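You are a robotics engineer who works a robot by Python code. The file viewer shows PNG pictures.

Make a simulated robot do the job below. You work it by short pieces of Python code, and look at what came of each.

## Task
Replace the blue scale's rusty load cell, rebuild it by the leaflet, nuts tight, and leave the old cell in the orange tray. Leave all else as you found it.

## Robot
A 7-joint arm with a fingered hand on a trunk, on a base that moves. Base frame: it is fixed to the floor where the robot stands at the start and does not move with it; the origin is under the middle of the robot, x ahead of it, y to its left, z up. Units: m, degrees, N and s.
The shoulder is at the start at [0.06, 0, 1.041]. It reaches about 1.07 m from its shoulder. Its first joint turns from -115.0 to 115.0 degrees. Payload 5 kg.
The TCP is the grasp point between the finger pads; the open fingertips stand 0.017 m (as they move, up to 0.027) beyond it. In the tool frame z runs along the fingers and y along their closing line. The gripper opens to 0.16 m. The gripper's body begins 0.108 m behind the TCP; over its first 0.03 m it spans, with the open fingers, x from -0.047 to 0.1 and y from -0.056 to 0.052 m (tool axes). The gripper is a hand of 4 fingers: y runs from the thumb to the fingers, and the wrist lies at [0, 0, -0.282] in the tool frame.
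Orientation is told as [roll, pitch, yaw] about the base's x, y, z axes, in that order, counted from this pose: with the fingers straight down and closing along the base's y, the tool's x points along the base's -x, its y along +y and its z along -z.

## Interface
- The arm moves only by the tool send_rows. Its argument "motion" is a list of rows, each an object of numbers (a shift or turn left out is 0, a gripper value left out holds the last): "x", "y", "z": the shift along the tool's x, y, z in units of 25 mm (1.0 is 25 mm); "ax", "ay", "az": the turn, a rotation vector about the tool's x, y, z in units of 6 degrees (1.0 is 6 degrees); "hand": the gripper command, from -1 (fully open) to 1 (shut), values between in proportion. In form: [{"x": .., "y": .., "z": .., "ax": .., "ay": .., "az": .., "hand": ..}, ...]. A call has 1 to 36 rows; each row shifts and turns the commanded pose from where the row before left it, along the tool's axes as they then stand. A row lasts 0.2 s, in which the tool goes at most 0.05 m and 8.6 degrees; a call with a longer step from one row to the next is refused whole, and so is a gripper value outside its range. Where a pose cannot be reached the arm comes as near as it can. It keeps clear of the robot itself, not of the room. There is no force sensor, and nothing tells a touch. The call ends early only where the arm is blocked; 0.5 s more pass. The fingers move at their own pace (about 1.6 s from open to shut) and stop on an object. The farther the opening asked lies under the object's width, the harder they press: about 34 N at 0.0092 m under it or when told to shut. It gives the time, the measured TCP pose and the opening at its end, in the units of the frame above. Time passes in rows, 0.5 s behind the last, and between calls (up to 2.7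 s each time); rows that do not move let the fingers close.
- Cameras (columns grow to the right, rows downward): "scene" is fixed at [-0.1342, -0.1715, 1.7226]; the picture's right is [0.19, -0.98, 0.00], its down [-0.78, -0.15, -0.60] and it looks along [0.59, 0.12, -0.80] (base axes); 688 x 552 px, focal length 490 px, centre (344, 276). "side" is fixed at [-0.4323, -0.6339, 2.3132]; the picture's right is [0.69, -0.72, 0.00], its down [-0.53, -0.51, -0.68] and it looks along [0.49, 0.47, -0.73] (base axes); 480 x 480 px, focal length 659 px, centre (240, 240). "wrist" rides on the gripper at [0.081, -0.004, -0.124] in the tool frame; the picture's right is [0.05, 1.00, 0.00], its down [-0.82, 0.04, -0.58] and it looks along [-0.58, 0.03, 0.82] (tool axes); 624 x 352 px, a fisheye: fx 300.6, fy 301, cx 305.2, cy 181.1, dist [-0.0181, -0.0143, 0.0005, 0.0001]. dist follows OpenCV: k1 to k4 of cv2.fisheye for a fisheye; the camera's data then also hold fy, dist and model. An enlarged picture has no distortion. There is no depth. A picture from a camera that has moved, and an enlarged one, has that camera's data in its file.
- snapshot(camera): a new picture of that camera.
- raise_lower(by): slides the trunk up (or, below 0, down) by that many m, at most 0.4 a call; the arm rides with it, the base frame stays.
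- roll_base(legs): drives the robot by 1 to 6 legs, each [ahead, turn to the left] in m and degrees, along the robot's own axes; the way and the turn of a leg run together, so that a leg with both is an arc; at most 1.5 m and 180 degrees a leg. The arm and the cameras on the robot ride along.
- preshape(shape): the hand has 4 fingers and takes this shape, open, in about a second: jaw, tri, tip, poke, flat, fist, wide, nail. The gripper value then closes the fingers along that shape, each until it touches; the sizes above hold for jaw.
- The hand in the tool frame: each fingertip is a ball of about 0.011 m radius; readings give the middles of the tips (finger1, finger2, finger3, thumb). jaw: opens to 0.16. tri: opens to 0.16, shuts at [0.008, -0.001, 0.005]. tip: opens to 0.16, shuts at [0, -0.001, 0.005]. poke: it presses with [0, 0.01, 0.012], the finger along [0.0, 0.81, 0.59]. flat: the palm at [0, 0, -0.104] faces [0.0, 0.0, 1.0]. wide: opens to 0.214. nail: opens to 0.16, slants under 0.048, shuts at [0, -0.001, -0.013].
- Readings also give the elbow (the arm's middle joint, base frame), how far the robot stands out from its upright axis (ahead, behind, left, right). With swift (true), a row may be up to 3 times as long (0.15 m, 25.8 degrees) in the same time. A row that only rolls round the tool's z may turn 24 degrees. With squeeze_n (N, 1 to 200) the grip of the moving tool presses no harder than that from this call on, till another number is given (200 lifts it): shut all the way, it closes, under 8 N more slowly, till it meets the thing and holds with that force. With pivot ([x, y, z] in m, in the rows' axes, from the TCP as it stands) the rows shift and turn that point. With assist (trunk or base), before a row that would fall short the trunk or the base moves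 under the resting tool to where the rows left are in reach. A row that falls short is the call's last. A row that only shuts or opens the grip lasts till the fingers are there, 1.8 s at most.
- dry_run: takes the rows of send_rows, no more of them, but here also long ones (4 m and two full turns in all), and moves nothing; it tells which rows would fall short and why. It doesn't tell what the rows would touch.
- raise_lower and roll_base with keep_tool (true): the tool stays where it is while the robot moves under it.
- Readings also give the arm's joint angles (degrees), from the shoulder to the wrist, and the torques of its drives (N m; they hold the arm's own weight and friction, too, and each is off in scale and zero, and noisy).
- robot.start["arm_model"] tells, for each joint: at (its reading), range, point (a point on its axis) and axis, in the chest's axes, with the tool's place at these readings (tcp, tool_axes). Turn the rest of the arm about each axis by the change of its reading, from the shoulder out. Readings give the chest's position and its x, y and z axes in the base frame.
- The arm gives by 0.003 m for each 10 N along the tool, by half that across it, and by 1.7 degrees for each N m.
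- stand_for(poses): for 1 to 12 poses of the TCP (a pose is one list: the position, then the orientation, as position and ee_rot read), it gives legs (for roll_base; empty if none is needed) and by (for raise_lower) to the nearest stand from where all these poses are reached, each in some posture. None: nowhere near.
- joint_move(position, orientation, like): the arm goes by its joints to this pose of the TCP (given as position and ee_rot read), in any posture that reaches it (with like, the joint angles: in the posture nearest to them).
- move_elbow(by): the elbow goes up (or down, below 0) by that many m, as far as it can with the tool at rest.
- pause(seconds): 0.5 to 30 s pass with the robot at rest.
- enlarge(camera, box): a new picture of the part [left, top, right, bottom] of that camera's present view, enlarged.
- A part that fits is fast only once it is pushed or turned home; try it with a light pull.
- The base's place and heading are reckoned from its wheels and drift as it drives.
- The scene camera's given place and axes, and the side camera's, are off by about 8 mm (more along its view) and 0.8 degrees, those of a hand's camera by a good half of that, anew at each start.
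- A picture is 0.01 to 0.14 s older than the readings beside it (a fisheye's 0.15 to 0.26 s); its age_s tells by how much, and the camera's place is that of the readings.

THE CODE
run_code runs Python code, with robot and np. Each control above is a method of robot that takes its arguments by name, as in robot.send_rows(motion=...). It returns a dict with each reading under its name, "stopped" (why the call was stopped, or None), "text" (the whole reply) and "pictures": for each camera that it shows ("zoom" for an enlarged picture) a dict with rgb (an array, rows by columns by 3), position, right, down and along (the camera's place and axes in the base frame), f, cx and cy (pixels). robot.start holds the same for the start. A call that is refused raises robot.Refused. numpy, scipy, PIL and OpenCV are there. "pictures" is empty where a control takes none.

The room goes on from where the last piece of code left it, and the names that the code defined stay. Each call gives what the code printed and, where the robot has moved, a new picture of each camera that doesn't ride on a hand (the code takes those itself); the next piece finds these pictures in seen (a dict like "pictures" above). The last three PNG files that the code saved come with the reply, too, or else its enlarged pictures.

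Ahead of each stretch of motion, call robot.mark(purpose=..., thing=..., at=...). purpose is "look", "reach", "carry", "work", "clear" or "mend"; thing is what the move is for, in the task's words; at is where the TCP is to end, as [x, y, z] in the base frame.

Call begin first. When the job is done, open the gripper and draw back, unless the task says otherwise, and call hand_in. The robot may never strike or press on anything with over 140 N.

Request:
begin()

```text
The code runs in /workdir/runs/start0.
clock: 0.0
position: [0.3644, -0.5126, 1.081]
ee_rot: [-0.1, 0.1, 0.0]
gripper_width: 0.16
shape: jaw
fingertips: [[0.0306, 0.0906, 0.0071], [0.0001, 0.0901, 0.007], [-0.03, 0.0896, 0.007], [0.0003, -0.0926, 0.0033]]
joint angles: [76.7, 27.1, 26.4, 72.1, -42.8, 100.4, -172.5]
joint torques: [-0.36, -20.75, 3.42, -11.82, -0.13, 0.17, -0.33]
elbow: [0.1254, -0.1975, 1.367]
trunk travel left (down, up): [-0.65, 0.34]
robot x, y, heading: [-0.0005, 0.0034, 0.0]
stands out: [0.426, 0.302, 0.345, 0.621]
chest position: [-0.0009, 0.0001, 1.0411]
chest axes: [[1.0, 0.0, 0.0], [0.0, 1.0, 0.0001], [0.0, -0.0001, 1.0]]
at 0 s; pictures: scene, side
```

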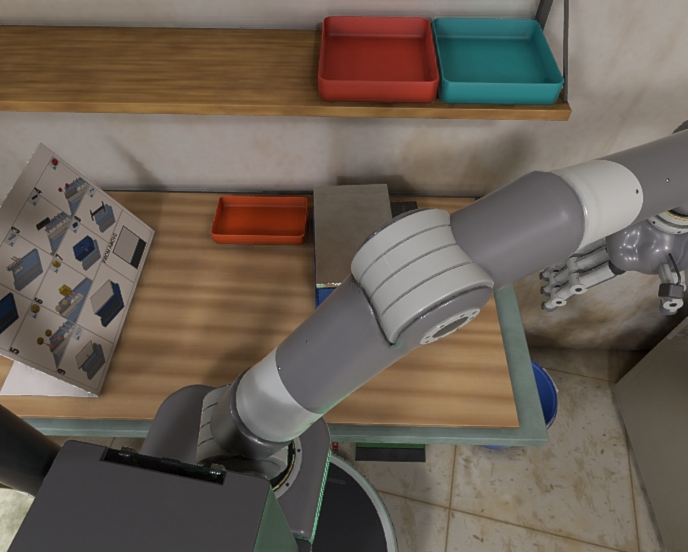

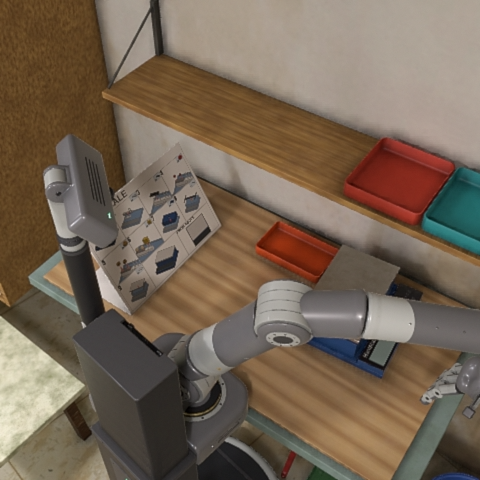

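```python
print(robot.start.keys())
print(robot.start['arm_model'])
from PIL import Image
import os
def save(p,name): Image.fromarray(p['rgb']).save(name)
r=robot.enlarge(camera='scene',box=[0,130,170,410]); save(r['pictures']['zoom'],'a.png'); print(r['pictures']['zoom']['rgb'].shape)
r=robot.enlarge(camera='side',box=[80,135,230,325]); save(r['pictures']['zoom'],'b.png')
r=robot.enlarge(camera='side',box=[240,210,440,400]); save(r['pictures']['zoom'],'c.png')
print(r['text'])
```

```text
dict_keys(['stopped', 'text', 'clock', 'position', 'ee_rot', 'gripper_width', 'shape', 'fingertips', 'joint angles', 'joint torques', 'elbow', 'trunk travel left (down, up)', 'robot x, y, heading', 'stands out', 'chest position', 'chest axes', 'pictures', 'arm_model'])
{'at': [76.73, 27.11, 26.43, 72.1, -42.77, 100.39, -172.46], 'range': [[-112.0, 112.0], [-18.0, 155.0], [-147.0, 147.0], [2.0, 147.0], [-164.0, 164.0], [-164.0, 164.0], [-172.0, 172.0]], 'point': [[0.06, 0.0001, -0.0999], [0.06, 0.0001, 0.0001], [0.0721, -0.0513, 0.1034], [0.1248, -0.1981, 0.3283], [0.1991, -0.3044, 0.3524], [0.3644, -0.5122, 0.3217], [0.3644, -0.5122, 0.2517]], 'axis': [[0.0, -0.0001, -1.0], [0.9733, 0.2296, 0.0], [0.1046, -0.4435, 0.8902], [0.7806, 0.5912, 0.2028], [0.6185, -0.7774, -0.1146], [0.8584, 0.1134, -0.5003], [-0.0001, -0.0004, -1.0]], 'slides': [False, False, False, False, False, False, False], 'tcp': [0.3644, -0.5123, 0.04], 'tool_axes': [[-1.0, 0.0001, 0.0001], [0.0001, 1.0, -0.0004], [-0.0001, -0.0004, -1.0]]}
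(552, 688, 3)
2.40 times; it has an f, cx and cy of its own
at 0 s; pictures: a.png, b.png, c.png
```

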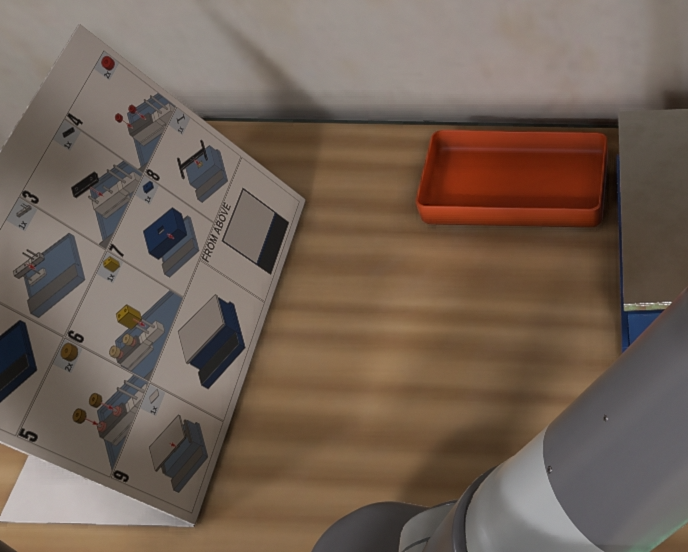

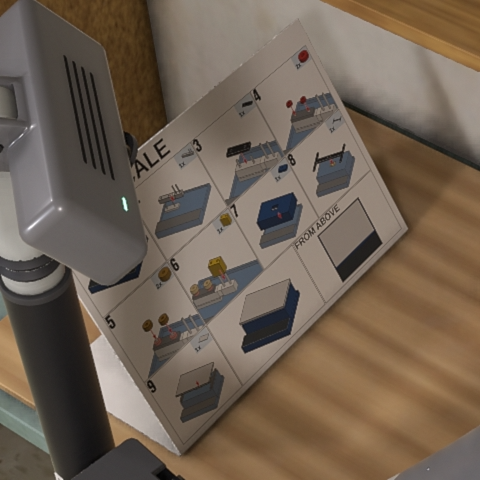

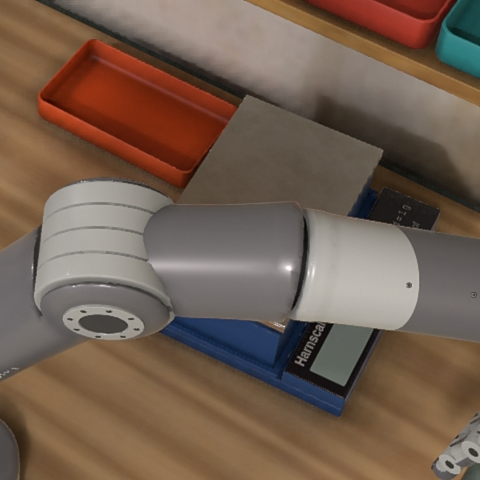

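```python
import cv2
def zoom(cam,box,name=None):
    r=robot.enlarge(camera=cam,box=[int(b) for b in box]); p=r['pictures']['zoom']
    if name: save(p,name)
    return p
def ray(p,u,v):
    d=np.array(p['along'])+np.array(p['right'])*(u-p['cx'])/p['f']+np.array(p['down'])*(v-p['cy'])/p.get('fy',p['f'])
    return np.array(p['position']),d/np.linalg.norm(d)
def proj(p,X):
    X=np.asarray(X,float)-np.array(p['position'])
    z=X@np.array(p['along'])
    return np.stack([p['cx']+p['f']*(X@np.array(p['right']))/z,p['cy']+p.get('fy',p['f'])*(X@np.array(p['down']))/z],-1)
def tri(*obs):
    A=np.zeros((3,3));b=np.zeros(3)
    for p,u,v in obs:
        o,d=ray(p,u,v);M=np.eye(3)-np.outer(d,d);A+=M;b+=M@o
    X=np.linalg.solve(A,b)
    return X,[np.round(proj(p,X)-[u,v],1) for p,u,v in obs]
def onz(p,u,v,z):
    o,d=ray(p,u,v);return o+d*(z-o[2])/d[2]
S0=robot.start['pictures']; 
print({k:v for k,v in S0['scene'].items() if k!='rgb'})
print({k:v for k,v in S0['side'].items() if k!='rgb'})
sc,sd=S0['scene'],S0['side']
print('leaflet top right',tri((sc,41,142),(sd,179,143)))
print('leaflet bot right',tri((sc,155,231),(sd,221,226)))
print('leaflet bot left',tri((sc,98,396),(sd,131,314)))
zoom('scene',[10,140,125,232],'a.png')
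zoom('scene',[0,210,115,302],'b.png')
zoom('scene',[0,290,115,382],'c.png')
```

```text
{'position': array([-0.1342, -0.1715,  1.7226]), 'right': array([ 0.1908, -0.9816,  0.    ]), 'down': array([-0.7829, -0.1522, -0.6032]), 'along': array([ 0.5921,  0.1151, -0.7976]), 'f': 490.5, 'cx': 344.0, 'cy': 276.0, 'age_s': 0.037}
{'position': array([-0.4323, -0.6339,  2.3132]), 'right': array([ 0.6922, -0.7217,  0.    ]), 'down': array([-0.5276, -0.5061, -0.6823]), 'along': array([ 0.4924,  0.4723, -0.7311]), 'f': 659.4, 'cx': 240.0, 'cy': 240.0, 'age_s': 0.034}
leaflet top right (array([0.50467907, 0.51995996, 1.13894326]), [array([ 7.2, -0.6]), array([-4.1, -1. ])])
leaflet bot right (array([0.61345566, 0.46306655, 0.77336316]), [array([3.9, 2.9]), array([-1.7, -3.2])])
leaflet bot left (array([0.19193889, 0.42551205, 0.72271133]), [array([ 3.5, -1. ]), array([-2.3, -0.5])])
at 0 s; pictures: a.png, b.png, c.png
```

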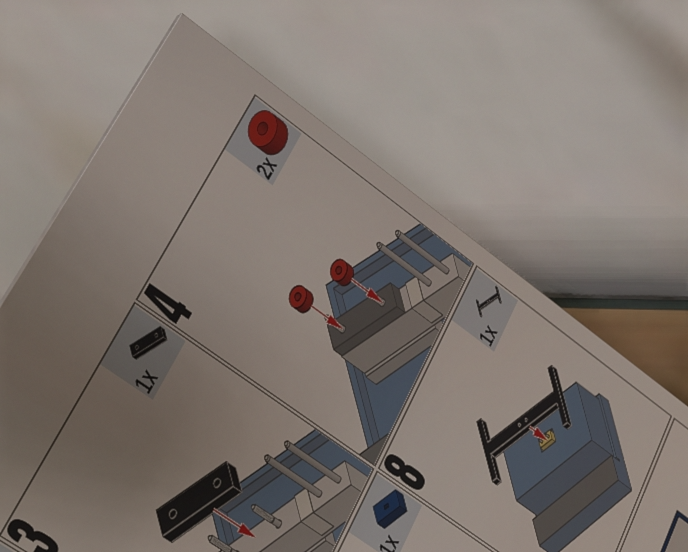

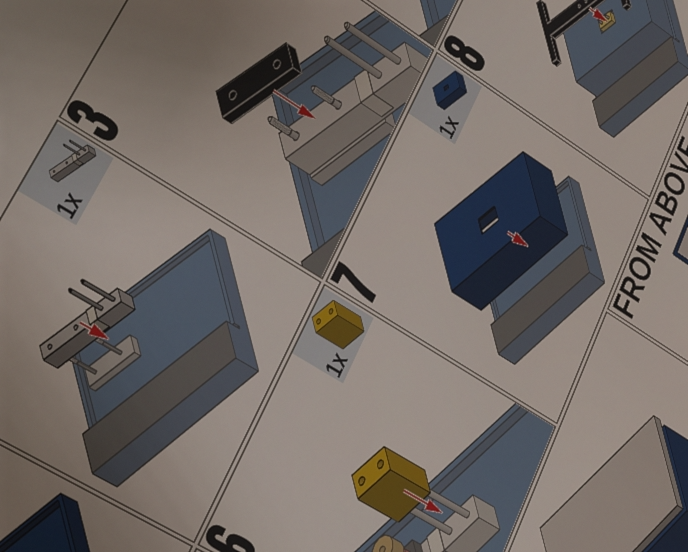

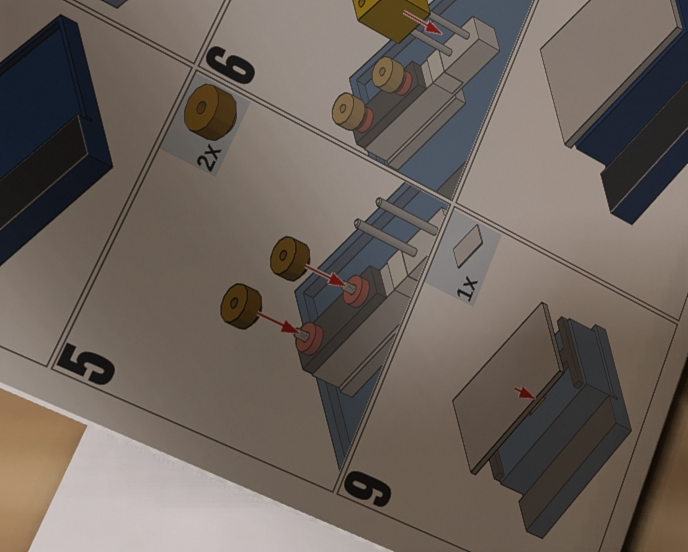

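```python
def mosaic(cam,box,k=6):
    p0=S0[cam]; H,W=p0['rgb'].shape[:2]
    w,h=W//k,H//k
    out=np.zeros(((box[3]-box[1])*k,(box[2]-box[0])*k,3),np.uint8)
    for y in range(box[1],box[3],h-6):
        for x in range(box[0],box[2],w-6):
            p=zoom(cam,[x,y,x+w,y+h])
            s=p['f']/p0['f']
            # pixel map
            M=np.array([[k/s,0,k*(p0['cx']-box[0])-p['cx']*k/s],[0,k/s,k*(p0['cy']-box[1])-p['cy']*k/s]])
            t=cv2.warpAffine(p['rgb'],M,(out.shape[1],out.shape[0]))
            m=cv2.warpAffine(np.full(p['rgb'].shape[:2],255,np.uint8),M,(out.shape[1],out.shape[0]))>254
            out[m]=t[m]
    return out
big=mosaic('scene',[0,130,170,410])
Image.fromarray(big).save('big.png')
src=np.float32([[41,142],[155,231],[98,396],[-84,331]])
print(big.shape)
```

```text
(1680, 1020, 3)
at 0 s; pictures: big.png
```

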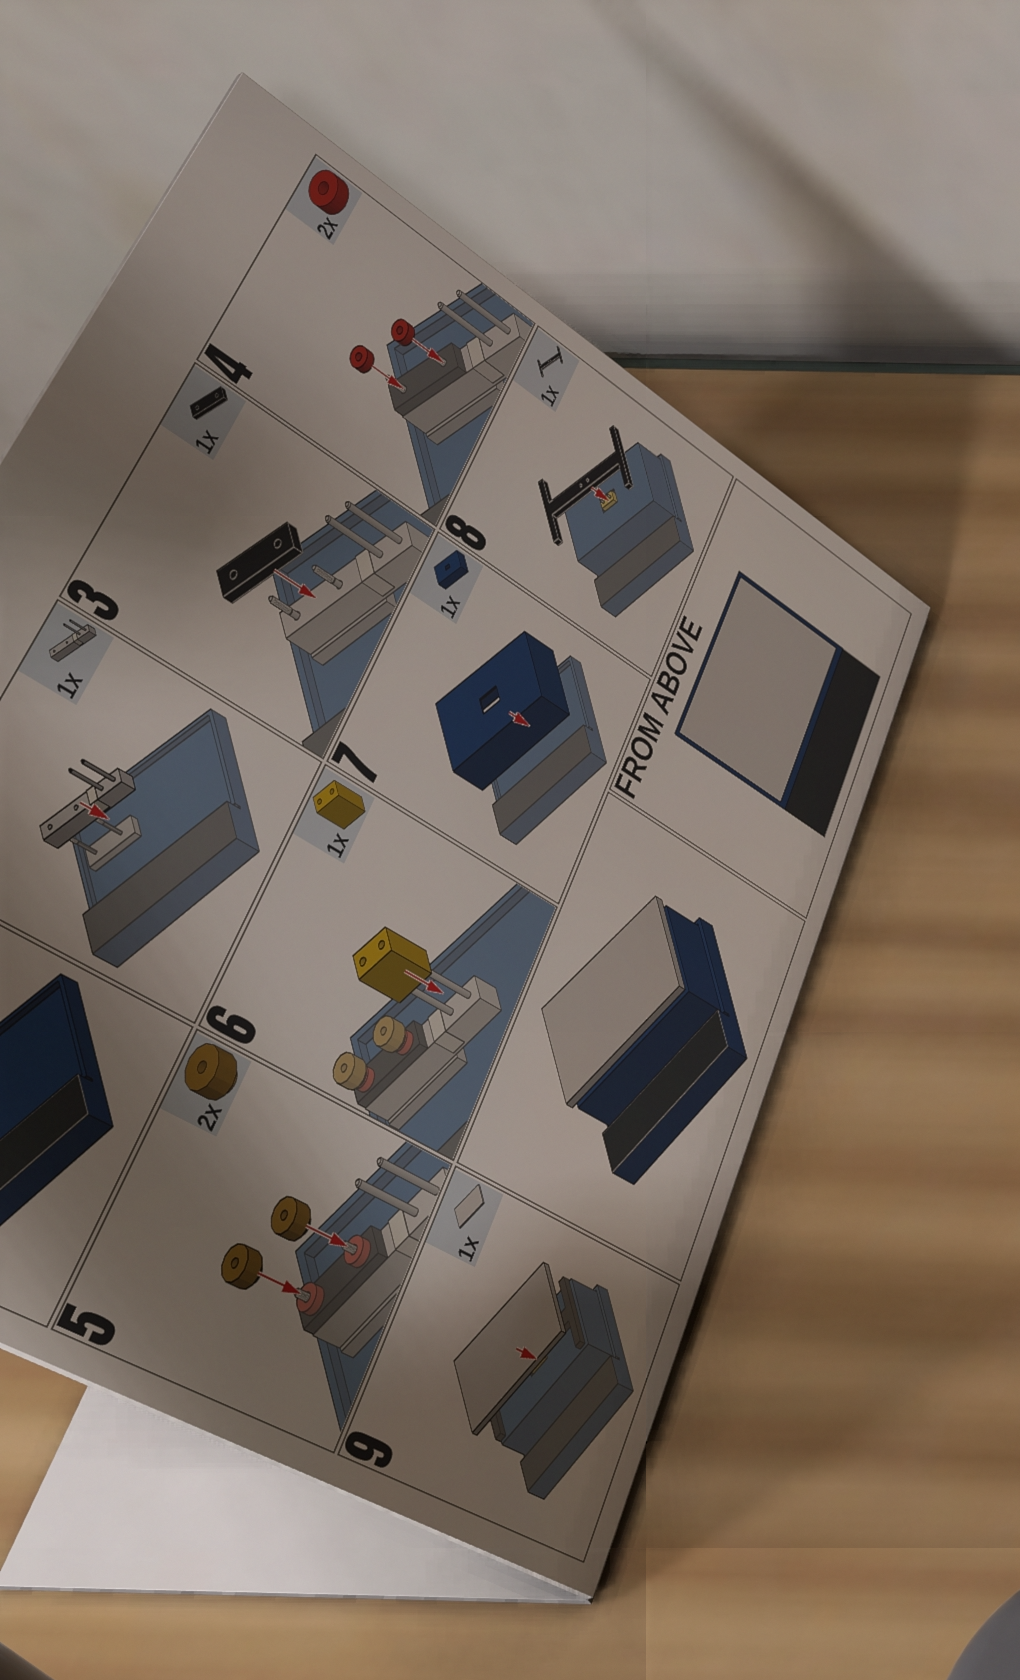

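```python
src=np.float32([[317,155],[911,611],[584,1560],[52,1327]])
# corners: TR of grid, BR, BL, left of row2 top
W_,H_=2000,1500
dst=np.float32([[W_,0],[W_,H_],[0,H_],[0,H_/3]])
# left of row 2: (52,1327) is top-left of panel 5
Hm=cv2.getPerspectiveTransform(src,dst+50)
rect=cv2.warpPerspective(big,Hm,(W_+100,H_+100),flags=cv2.INTER_CUBIC)
rect=np.clip(rect.astype(float)*1.5,0,255).astype(np.uint8)
Image.fromarray(rect).save('a.png')
zoom('scene',[300,0,580,130],'b.png')
p=robot.snapshot(camera='wrist')['pictures']['wrist']; save(p,'c.png'); print({k:v for k,v in p.items() if k!='rgb'})
```

```text
{'position': array([ 0.283 , -0.516 ,  1.2042]), 'right': array([-0.0513,  0.9987, -0.0018]), 'down': array([0.8153, 0.0429, 0.5775]), 'along': array([ 0.5768,  0.0281, -0.8164]), 'f': 300.6, 'cx': 305.2, 'cy': 181.1, 'fy': 301.0, 'dist': array([-0.0181, -0.0143,  0.0005,  0.0001]), 'model': 'fisheye', 'age_s': 0.199}
at 0 s; pictures: b.png, c.png
```

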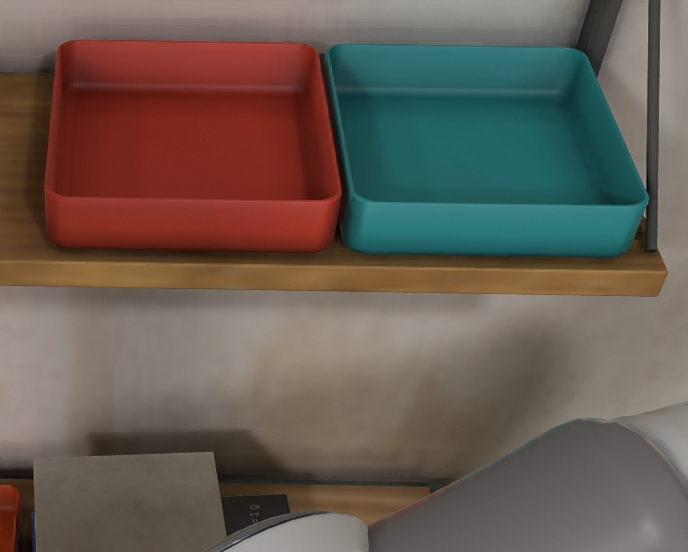

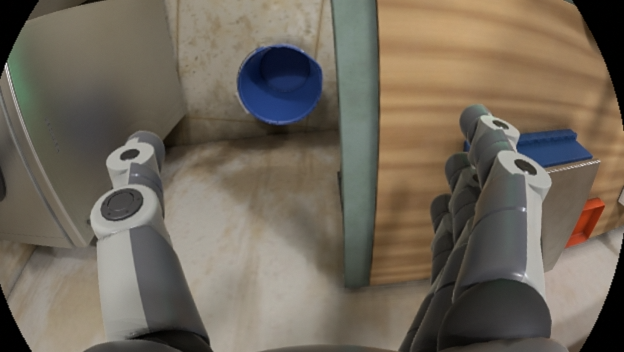

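View /workdir/runs/start0/a.png

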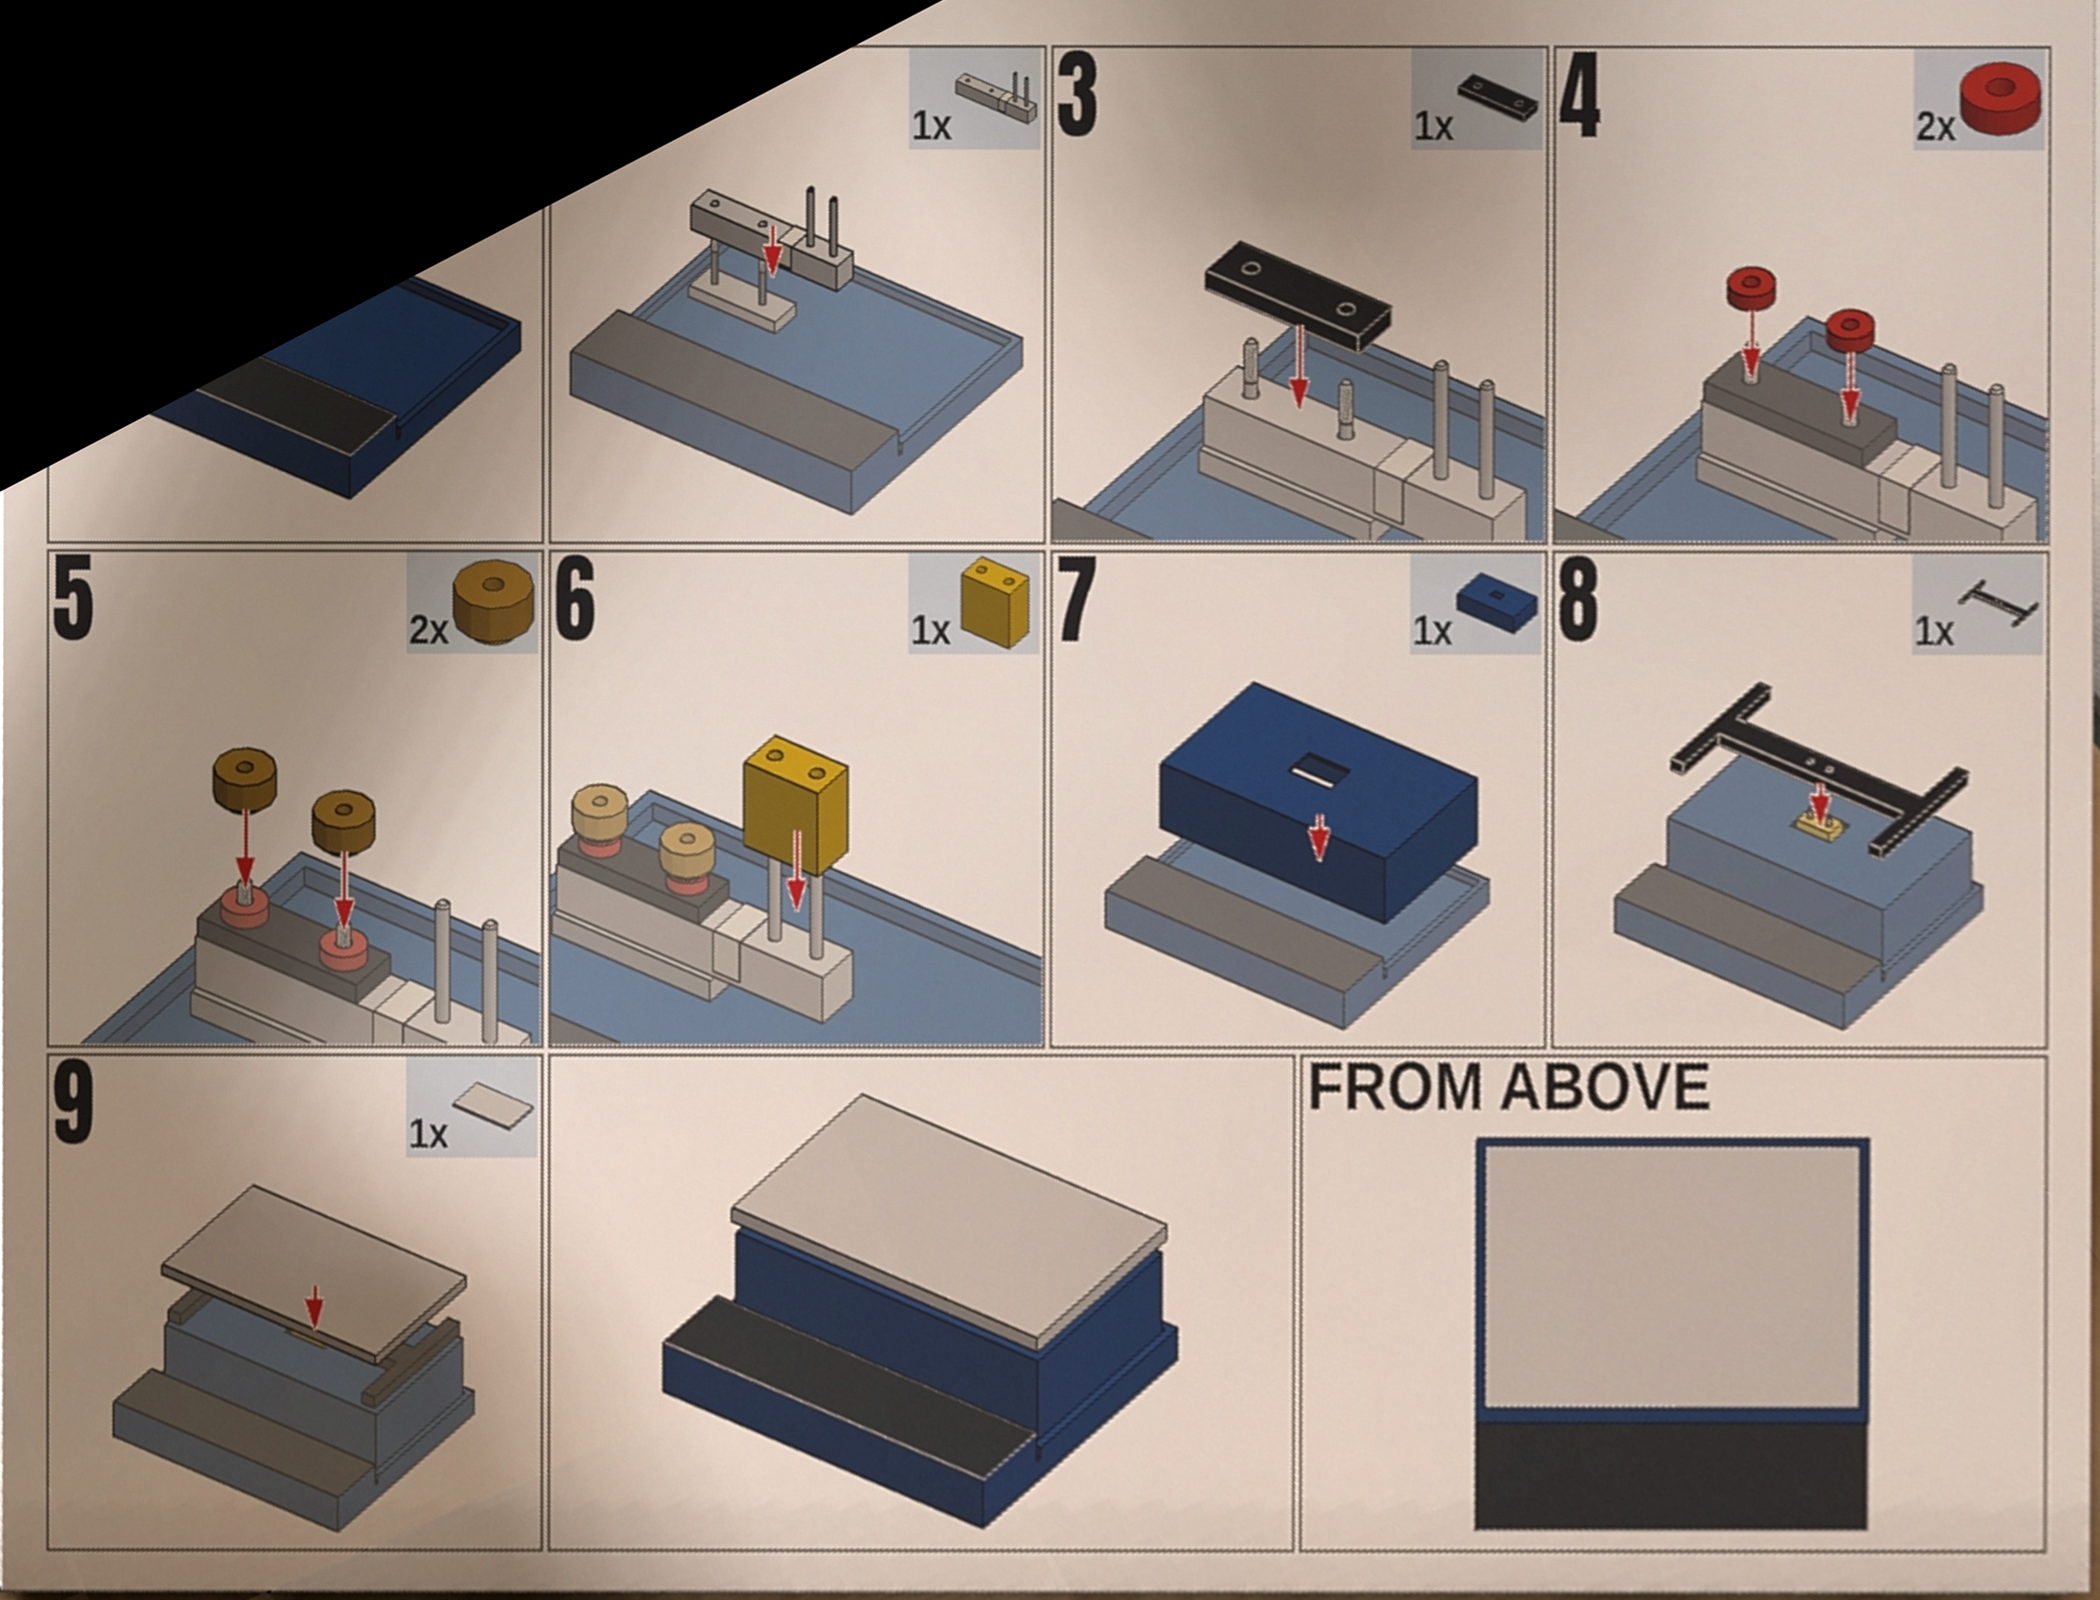

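```python
zoom('side',[0,130,240,370],'a.png')
zoom('side',[200,260,420,480],'b.png')
p=zoom('wrist',[380,20,624,300],'c.png'); print({k:v for k,v in p.items() if k!='rgb'})
```

```text
{'position': array([ 0.283 , -0.516 ,  1.2042]), 'right': array([-0.0513,  0.9987, -0.0018]), 'down': array([0.8153, 0.0429, 0.5775]), 'along': array([ 0.5768,  0.0281, -0.8164]), 'f': 145.5, 'cx': 311.8, 'cy': 311.8, 'age_s': 0.199}
at 0 s; pictures: a.png, b.png, c.png
```

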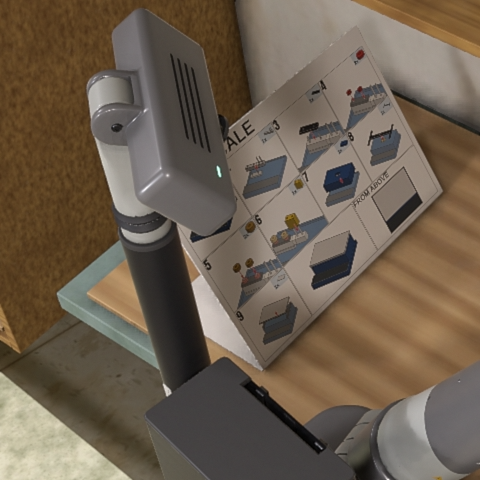

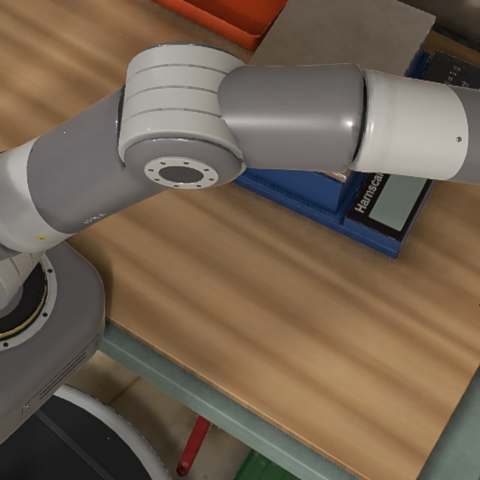

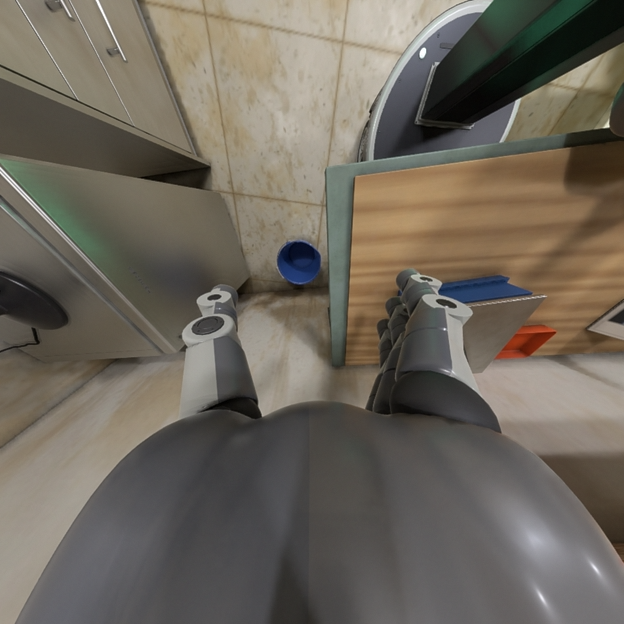

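```python
pa=zoom('scene',[200,160,430,344],'a.png')
pb=zoom('side',[290,260,430,400],'b.png')
pc=zoom('wrist',[440,100,620,260],'c.png')
for p in (pa,pb,pc): print(p['rgb'].shape,{k:v for k,v in p.items() if k!='rgb'})
```

```text
(552, 688, 3) {'position': array([-0.1342, -0.1715,  1.7226]), 'right': array([ 0.1908, -0.9816,  0.    ]), 'down': array([-0.7829, -0.1522, -0.6032]), 'along': array([ 0.5921,  0.1151, -0.7976]), 'f': 1467.2, 'cx': 430.7, 'cy': 347.8, 'age_s': 0.037}
(480, 480, 3) {'position': array([-0.4323, -0.6339,  2.3132]), 'right': array([ 0.6922, -0.7217,  0.    ]), 'down': array([-0.5276, -0.5061, -0.6823]), 'along': array([ 0.4924,  0.4723, -0.7311]), 'f': 2260.8, 'cx': -171.4, 'cy': -68.6, 'age_s': 0.034}
(624, 624, 3) {'position': array([ 0.283 , -0.516 ,  1.2042]), 'right': array([-0.0513,  0.9987, -0.0018]), 'down': array([0.8153, 0.0429, 0.5775]), 'along': array([ 0.5768,  0.0281, -0.8164]), 'f': 145.5, 'cx': 311.8, 'cy': 311.8, 'age_s': 0.199}
at 0 s; pictures: a.png, b.png, c.png
```

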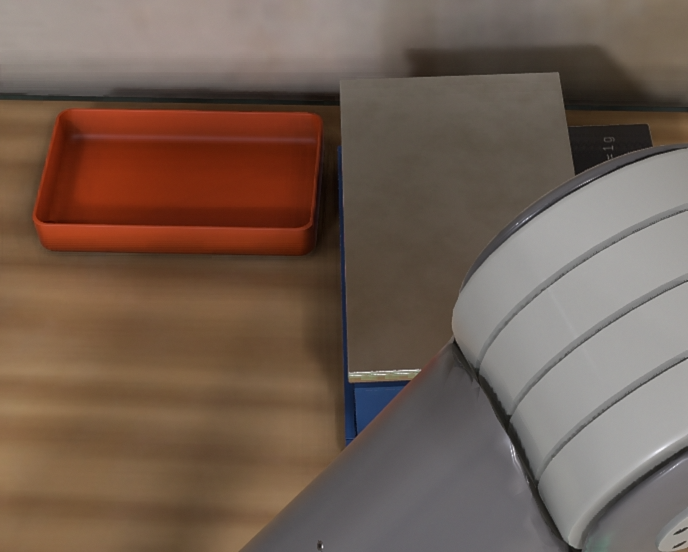

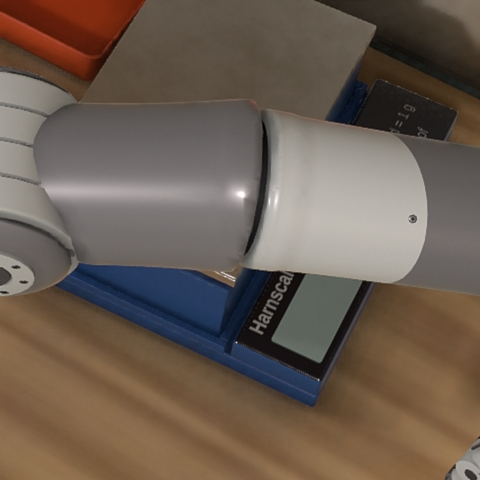

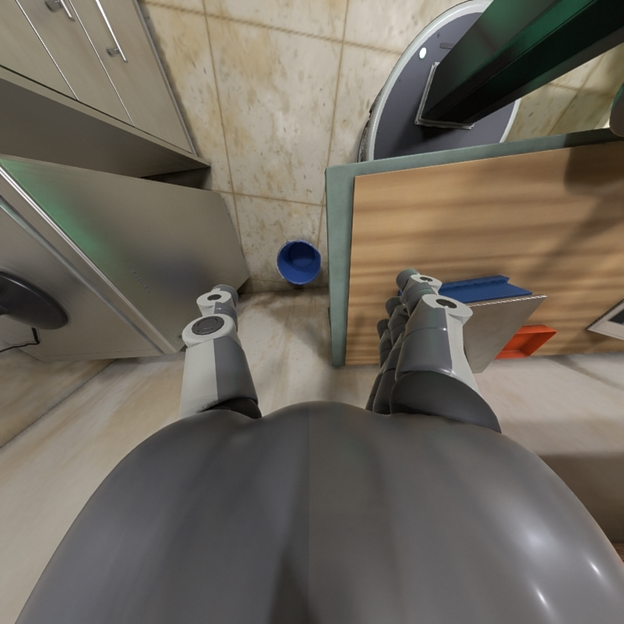

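```python
print('pan far-left',tri((sc,313.5,186.5),(sd,342,250)))
print('pan far-right',tri((pa,559,72),(pb,377,26)))
print('pan near-left',tri((pa,349,373),(pc,546,296)))
print('pan near-right',tri((pb,236,278),(pc,460,302)))
print('tray near right', tri((sc,306,238),(sd,319,281)))
print('wood corner near right',tri((sc,519,427),(pc,355,176)))
print('frame corner near right',tri((sc,548,440),(pc,325,168)))
print('shelf front', tri((sc,438,100),(sd,421,226)))
for z in (0.70,0.72,0.74,0.76): print(z,onz(sc,519,427,z),onz(sc,0,395,z),onz(sc,200,192,z),onz(sc,473,197,z))
for z in (0.82,0.84,0.86): print(z,[np.round(onz(pa,u,v,z),4) for u,v in [(340,80),(559,72),(349,373)]])
```

```text
pan far-left (array([0.71952385, 0.06010496, 0.89130647]), [array([4. , 6.5]), array([-1. , -6.2])])
pan far-right (array([ 0.78061401, -0.10636334,  0.8828684 ]), [array([ 4.8, 11.5]), array([ -0.1, -12.2])])
pan near-left (array([ 0.41328756, -0.00973701,  0.93410126]), [array([-0.3,  8.6]), array([0.3, 2.6])])
pan near-right (array([ 0.42942736, -0.205866  ,  0.9545498 ]), [array([-6. , 10.3]), array([0.1, 4.2])])
tray near right (array([0.65304305, 0.07590041, 0.78168591]), [array([1.5, 4. ]), array([ 0.2, -3.5])])
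wood corner near right (array([ 0.23564894, -0.43194974,  0.83941203]), [array([4.1, 4.3]), array([3.2, 4.8])])
frame corner near right (array([ 0.22594097, -0.48712648,  0.83061803]), [array([5. , 3.9]), array([4.1, 4.6])])
shelf front (array([ 0.6316747 , -0.19278218,  1.22440273]), [array([2.6, 5. ]), array([-0.6, -4. ])])
0.7 [ 0.30171339 -0.46473989  0.7       ] [0.15650934 0.65897538 0.7       ] [0.85284574 0.46085529 0.7       ] [ 0.98756559 -0.34456561  0.7       ]
0.72 [ 0.2931878  -0.45900471  0.72      ] [0.15082365 0.64273295 0.72      ] [0.83354111 0.44848769 0.72      ] [ 0.96562611 -0.34118079  0.72      ]
0.74 [ 0.28466222 -0.45326952  0.74      ] [0.14513796 0.62649053 0.74      ] [0.81423648 0.43612009 0.74      ] [ 0.94368663 -0.33779598  0.74      ]
0.76 [ 0.27613663 -0.44753434  0.76      ] [0.13945227 0.6102481  0.76      ] [0.79493185 0.4237525  0.76      ] [ 0.92174715 -0.33441116  0.76      ]
0.82 [array([0.8153, 0.0957, 0.82  ]), array([ 0.863 , -0.0952,  0.82  ]), array([0.5004, 0.0152, 0.82  ])]
0.84 [array([0.7942, 0.0898, 0.84  ]), array([ 0.8409, -0.0968,  0.84  ]), array([0.4863, 0.0111, 0.84  ])]
0.86 [array([0.7732, 0.0839, 0.86  ]), array([ 0.8188, -0.0985,  0.86  ]), array([0.4722, 0.0069, 0.86  ])]
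at 0 s; pictures: none, as the robot has not moved
```

```python
for b in ([250,130,360,240],[100,110,200,190],[440,90,530,180],[400,100,480,180]):
    r=robot.enlarge(camera='wrist',box=b); p=r['pictures']['zoom']; print(b,p['rgb'].shape,{k:v for k,v in p.items() if k!='rgb'},r['text'])
zoom('wrist',[100,110,200,190],'a.png');zoom('wrist',[440,90,530,180],'b.png')
zoom('scene',[530,230,688,340],'c.png')
```

```text
[250, 130, 360, 240] (624, 624, 3) {'position': array([ 0.283 , -0.516 ,  1.2042]), 'right': array([-0.0513,  0.9987, -0.0018]), 'down': array([0.8153, 0.0429, 0.5775]), 'along': array([ 0.5768,  0.0281, -0.8164]), 'f': 1662.7, 'cx': 312.9, 'cy': 289.0, 'age_s': 0.199} 5.53 times; it has an f, cx and cy of its own
[100, 110, 200, 190] (624, 624, 3) {'position': array([ 0.283 , -0.516 ,  1.2042]), 'right': array([-0.0513,  0.9987, -0.0018]), 'down': array([0.8153, 0.0429, 0.5775]), 'along': array([ 0.5768,  0.0281, -0.8164]), 'f': 1289.6, 'cx': 1096.2, 'cy': 478.3, 'age_s': 0.199} 4.29 times; it has an f, cx and cy of its own
[440, 90, 530, 180] (624, 624, 3) {'position': array([ 0.283 , -0.516 ,  1.2042]), 'right': array([-0.0513,  0.9987, -0.0018]), 'down': array([0.8153, 0.0429, 0.5775]), 'along': array([ 0.5768,  0.0281, -0.8164]), 'f': 1213.9, 'cx': -587.0, 'cy': 559.3, 'age_s': 0.199} 4.04 times; it has an f, cx and cy of its own
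[400, 100, 480, 180] (624, 624, 3) {'position': array([ 0.283 , -0.516 ,  1.2042]), 'right': array([-0.0513,  0.9987, -0.0018]), 'down': array([0.8153, 0.0429, 0.5775]), 'along': array([ 0.5768,  0.0281, -0.8164]), 'f': 1737.8, 'cx': -568.6, 'cy': 591.3, 'age_s': 0.199} 5.78 times; it has an f, cx and cy of its own
at 0 s; pictures: a.png, b.png, c.png
```

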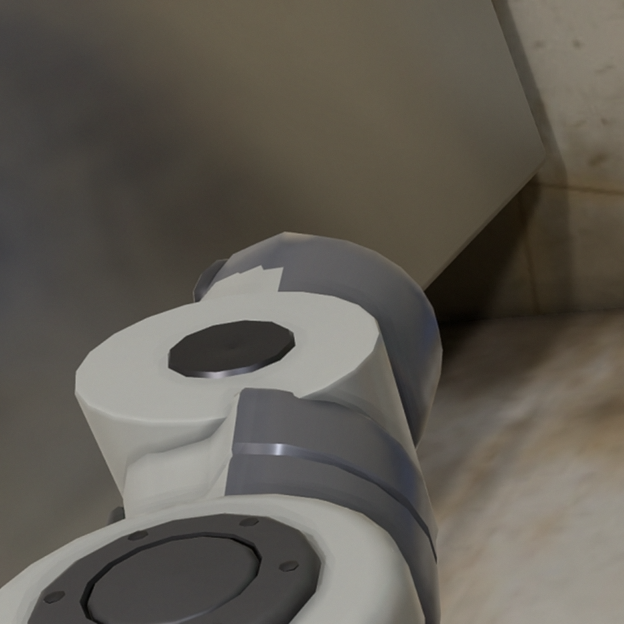

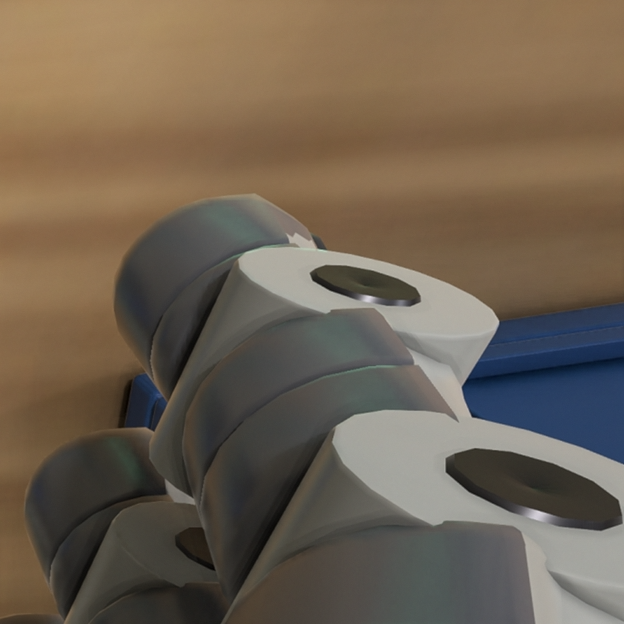

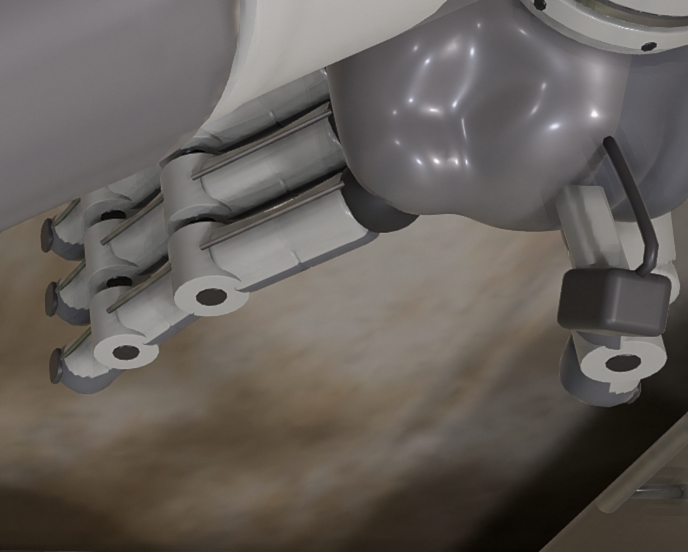

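```python
def grid(ims,name,cols=2):
    h=max(i.shape[0] for i in ims);w=max(i.shape[1] for i in ims)
    rows=(len(ims)+cols-1)//cols
    o=np.zeros((rows*h,cols*w,3),np.uint8)
    for k,i in enumerate(ims): o[(k//cols)*h:(k//cols)*h+i.shape[0],(k%cols)*w:(k%cols)*w+i.shape[1]]=i
    Image.fromarray(o).save(name)
SC=mosaic('scene',[0,0,688,552],3); SD=mosaic('side',[0,0,480,480],3)
Image.fromarray(SC).save('a.png');Image.fromarray(SD).save('b.png')
```

```text
Traceback (most recent call last):
  File "code9", line 8, in <module>
    SC=mosaic('scene',[0,0,688,552],3); SD=mosaic('side',[0,0,480,480],3)
  File "code3", line 8, in mosaic
    p=zoom(cam,[x,y,x+w,y+h])
  File "code2", line 4, in zoom
    r=robot.enlarge(camera=cam,box=[int(b) for b in box]); p=r['pictures']['zoom']
Refused: 898 is not a number from 0 to 688
at 0 s; pictures: 031_zoom.png, 032_zoom.png, 033_zoom.png
```

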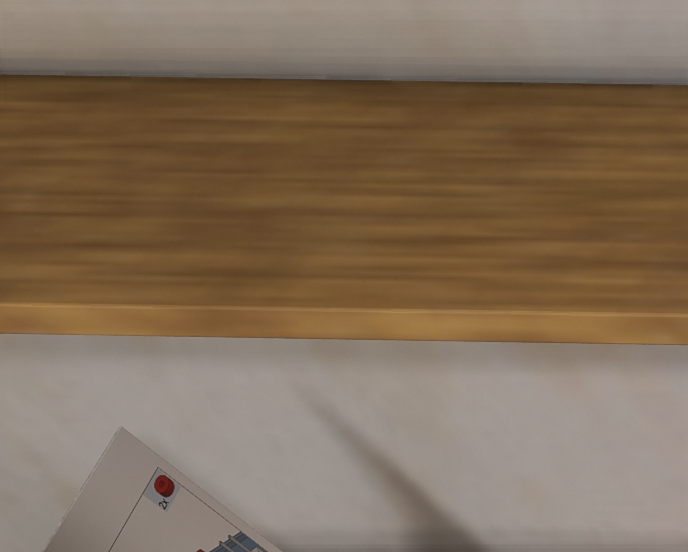

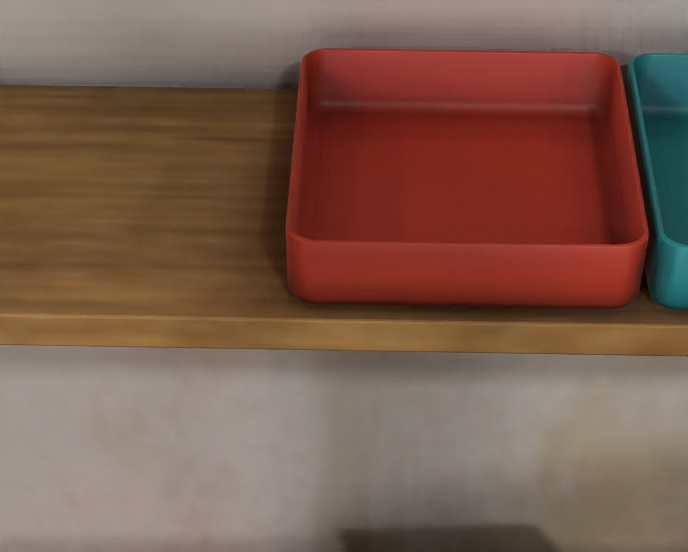

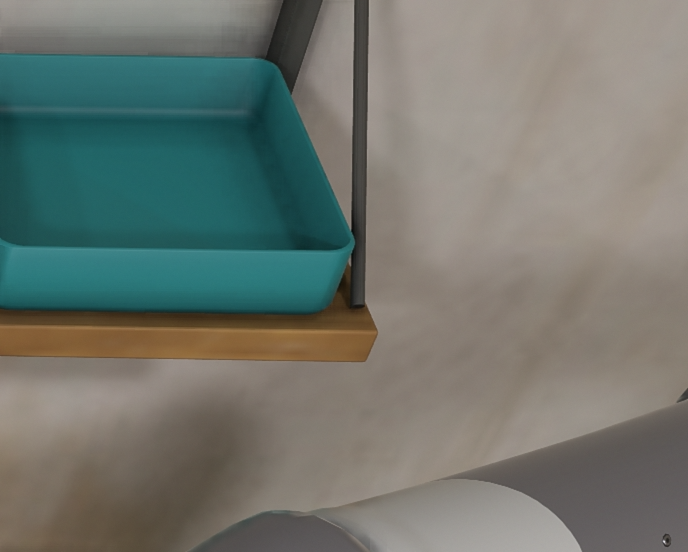

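```python
def mosaic(cam,box,k=6):
    p0=S0[cam]; H,W=p0['rgb'].shape[:2]
    w,h=W//k,H//k
    out=np.zeros(((box[3]-box[1])*k,(box[2]-box[0])*k,3),np.uint8)
    for y in range(box[1],box[3],h-6):
        for x in range(box[0],box[2],w-6):
            x=min(x,W-w);y=min(y,H-h)
            p=zoom(cam,[x,y,x+w,y+h])
            s=p['f']/p0['f']
            M=np.array([[k/s,0,k*(p0['cx']-box[0])-p['cx']*k/s],[0,k/s,k*(p0['cy']-box[1])-p['cy']*k/s]])
            t=cv2.warpAffine(p['rgb'],M,(out.shape[1],out.shape[0]))
            m=cv2.warpAffine(np.full(p['rgb'].shape[:2],255,np.uint8),M,(out.shape[1],out.shape[0]))>254
            out[m]=t[m]
    return dict(rgb=out,position=p['position'],right=p['right'],down=p['down'],along=p['along'],f=p0['f']*k,cx=k*(p0['cx']-box[0]),cy=k*(p0['cy']-box[1]),cam=cam)
SC=mosaic('scene',[0,0,688,552],3); SD=mosaic('side',[0,0,480,480],3)
save(SC,'m1.png');save(SD,'m2.png')
```

```text
at 0 s; pictures: m2.png
```

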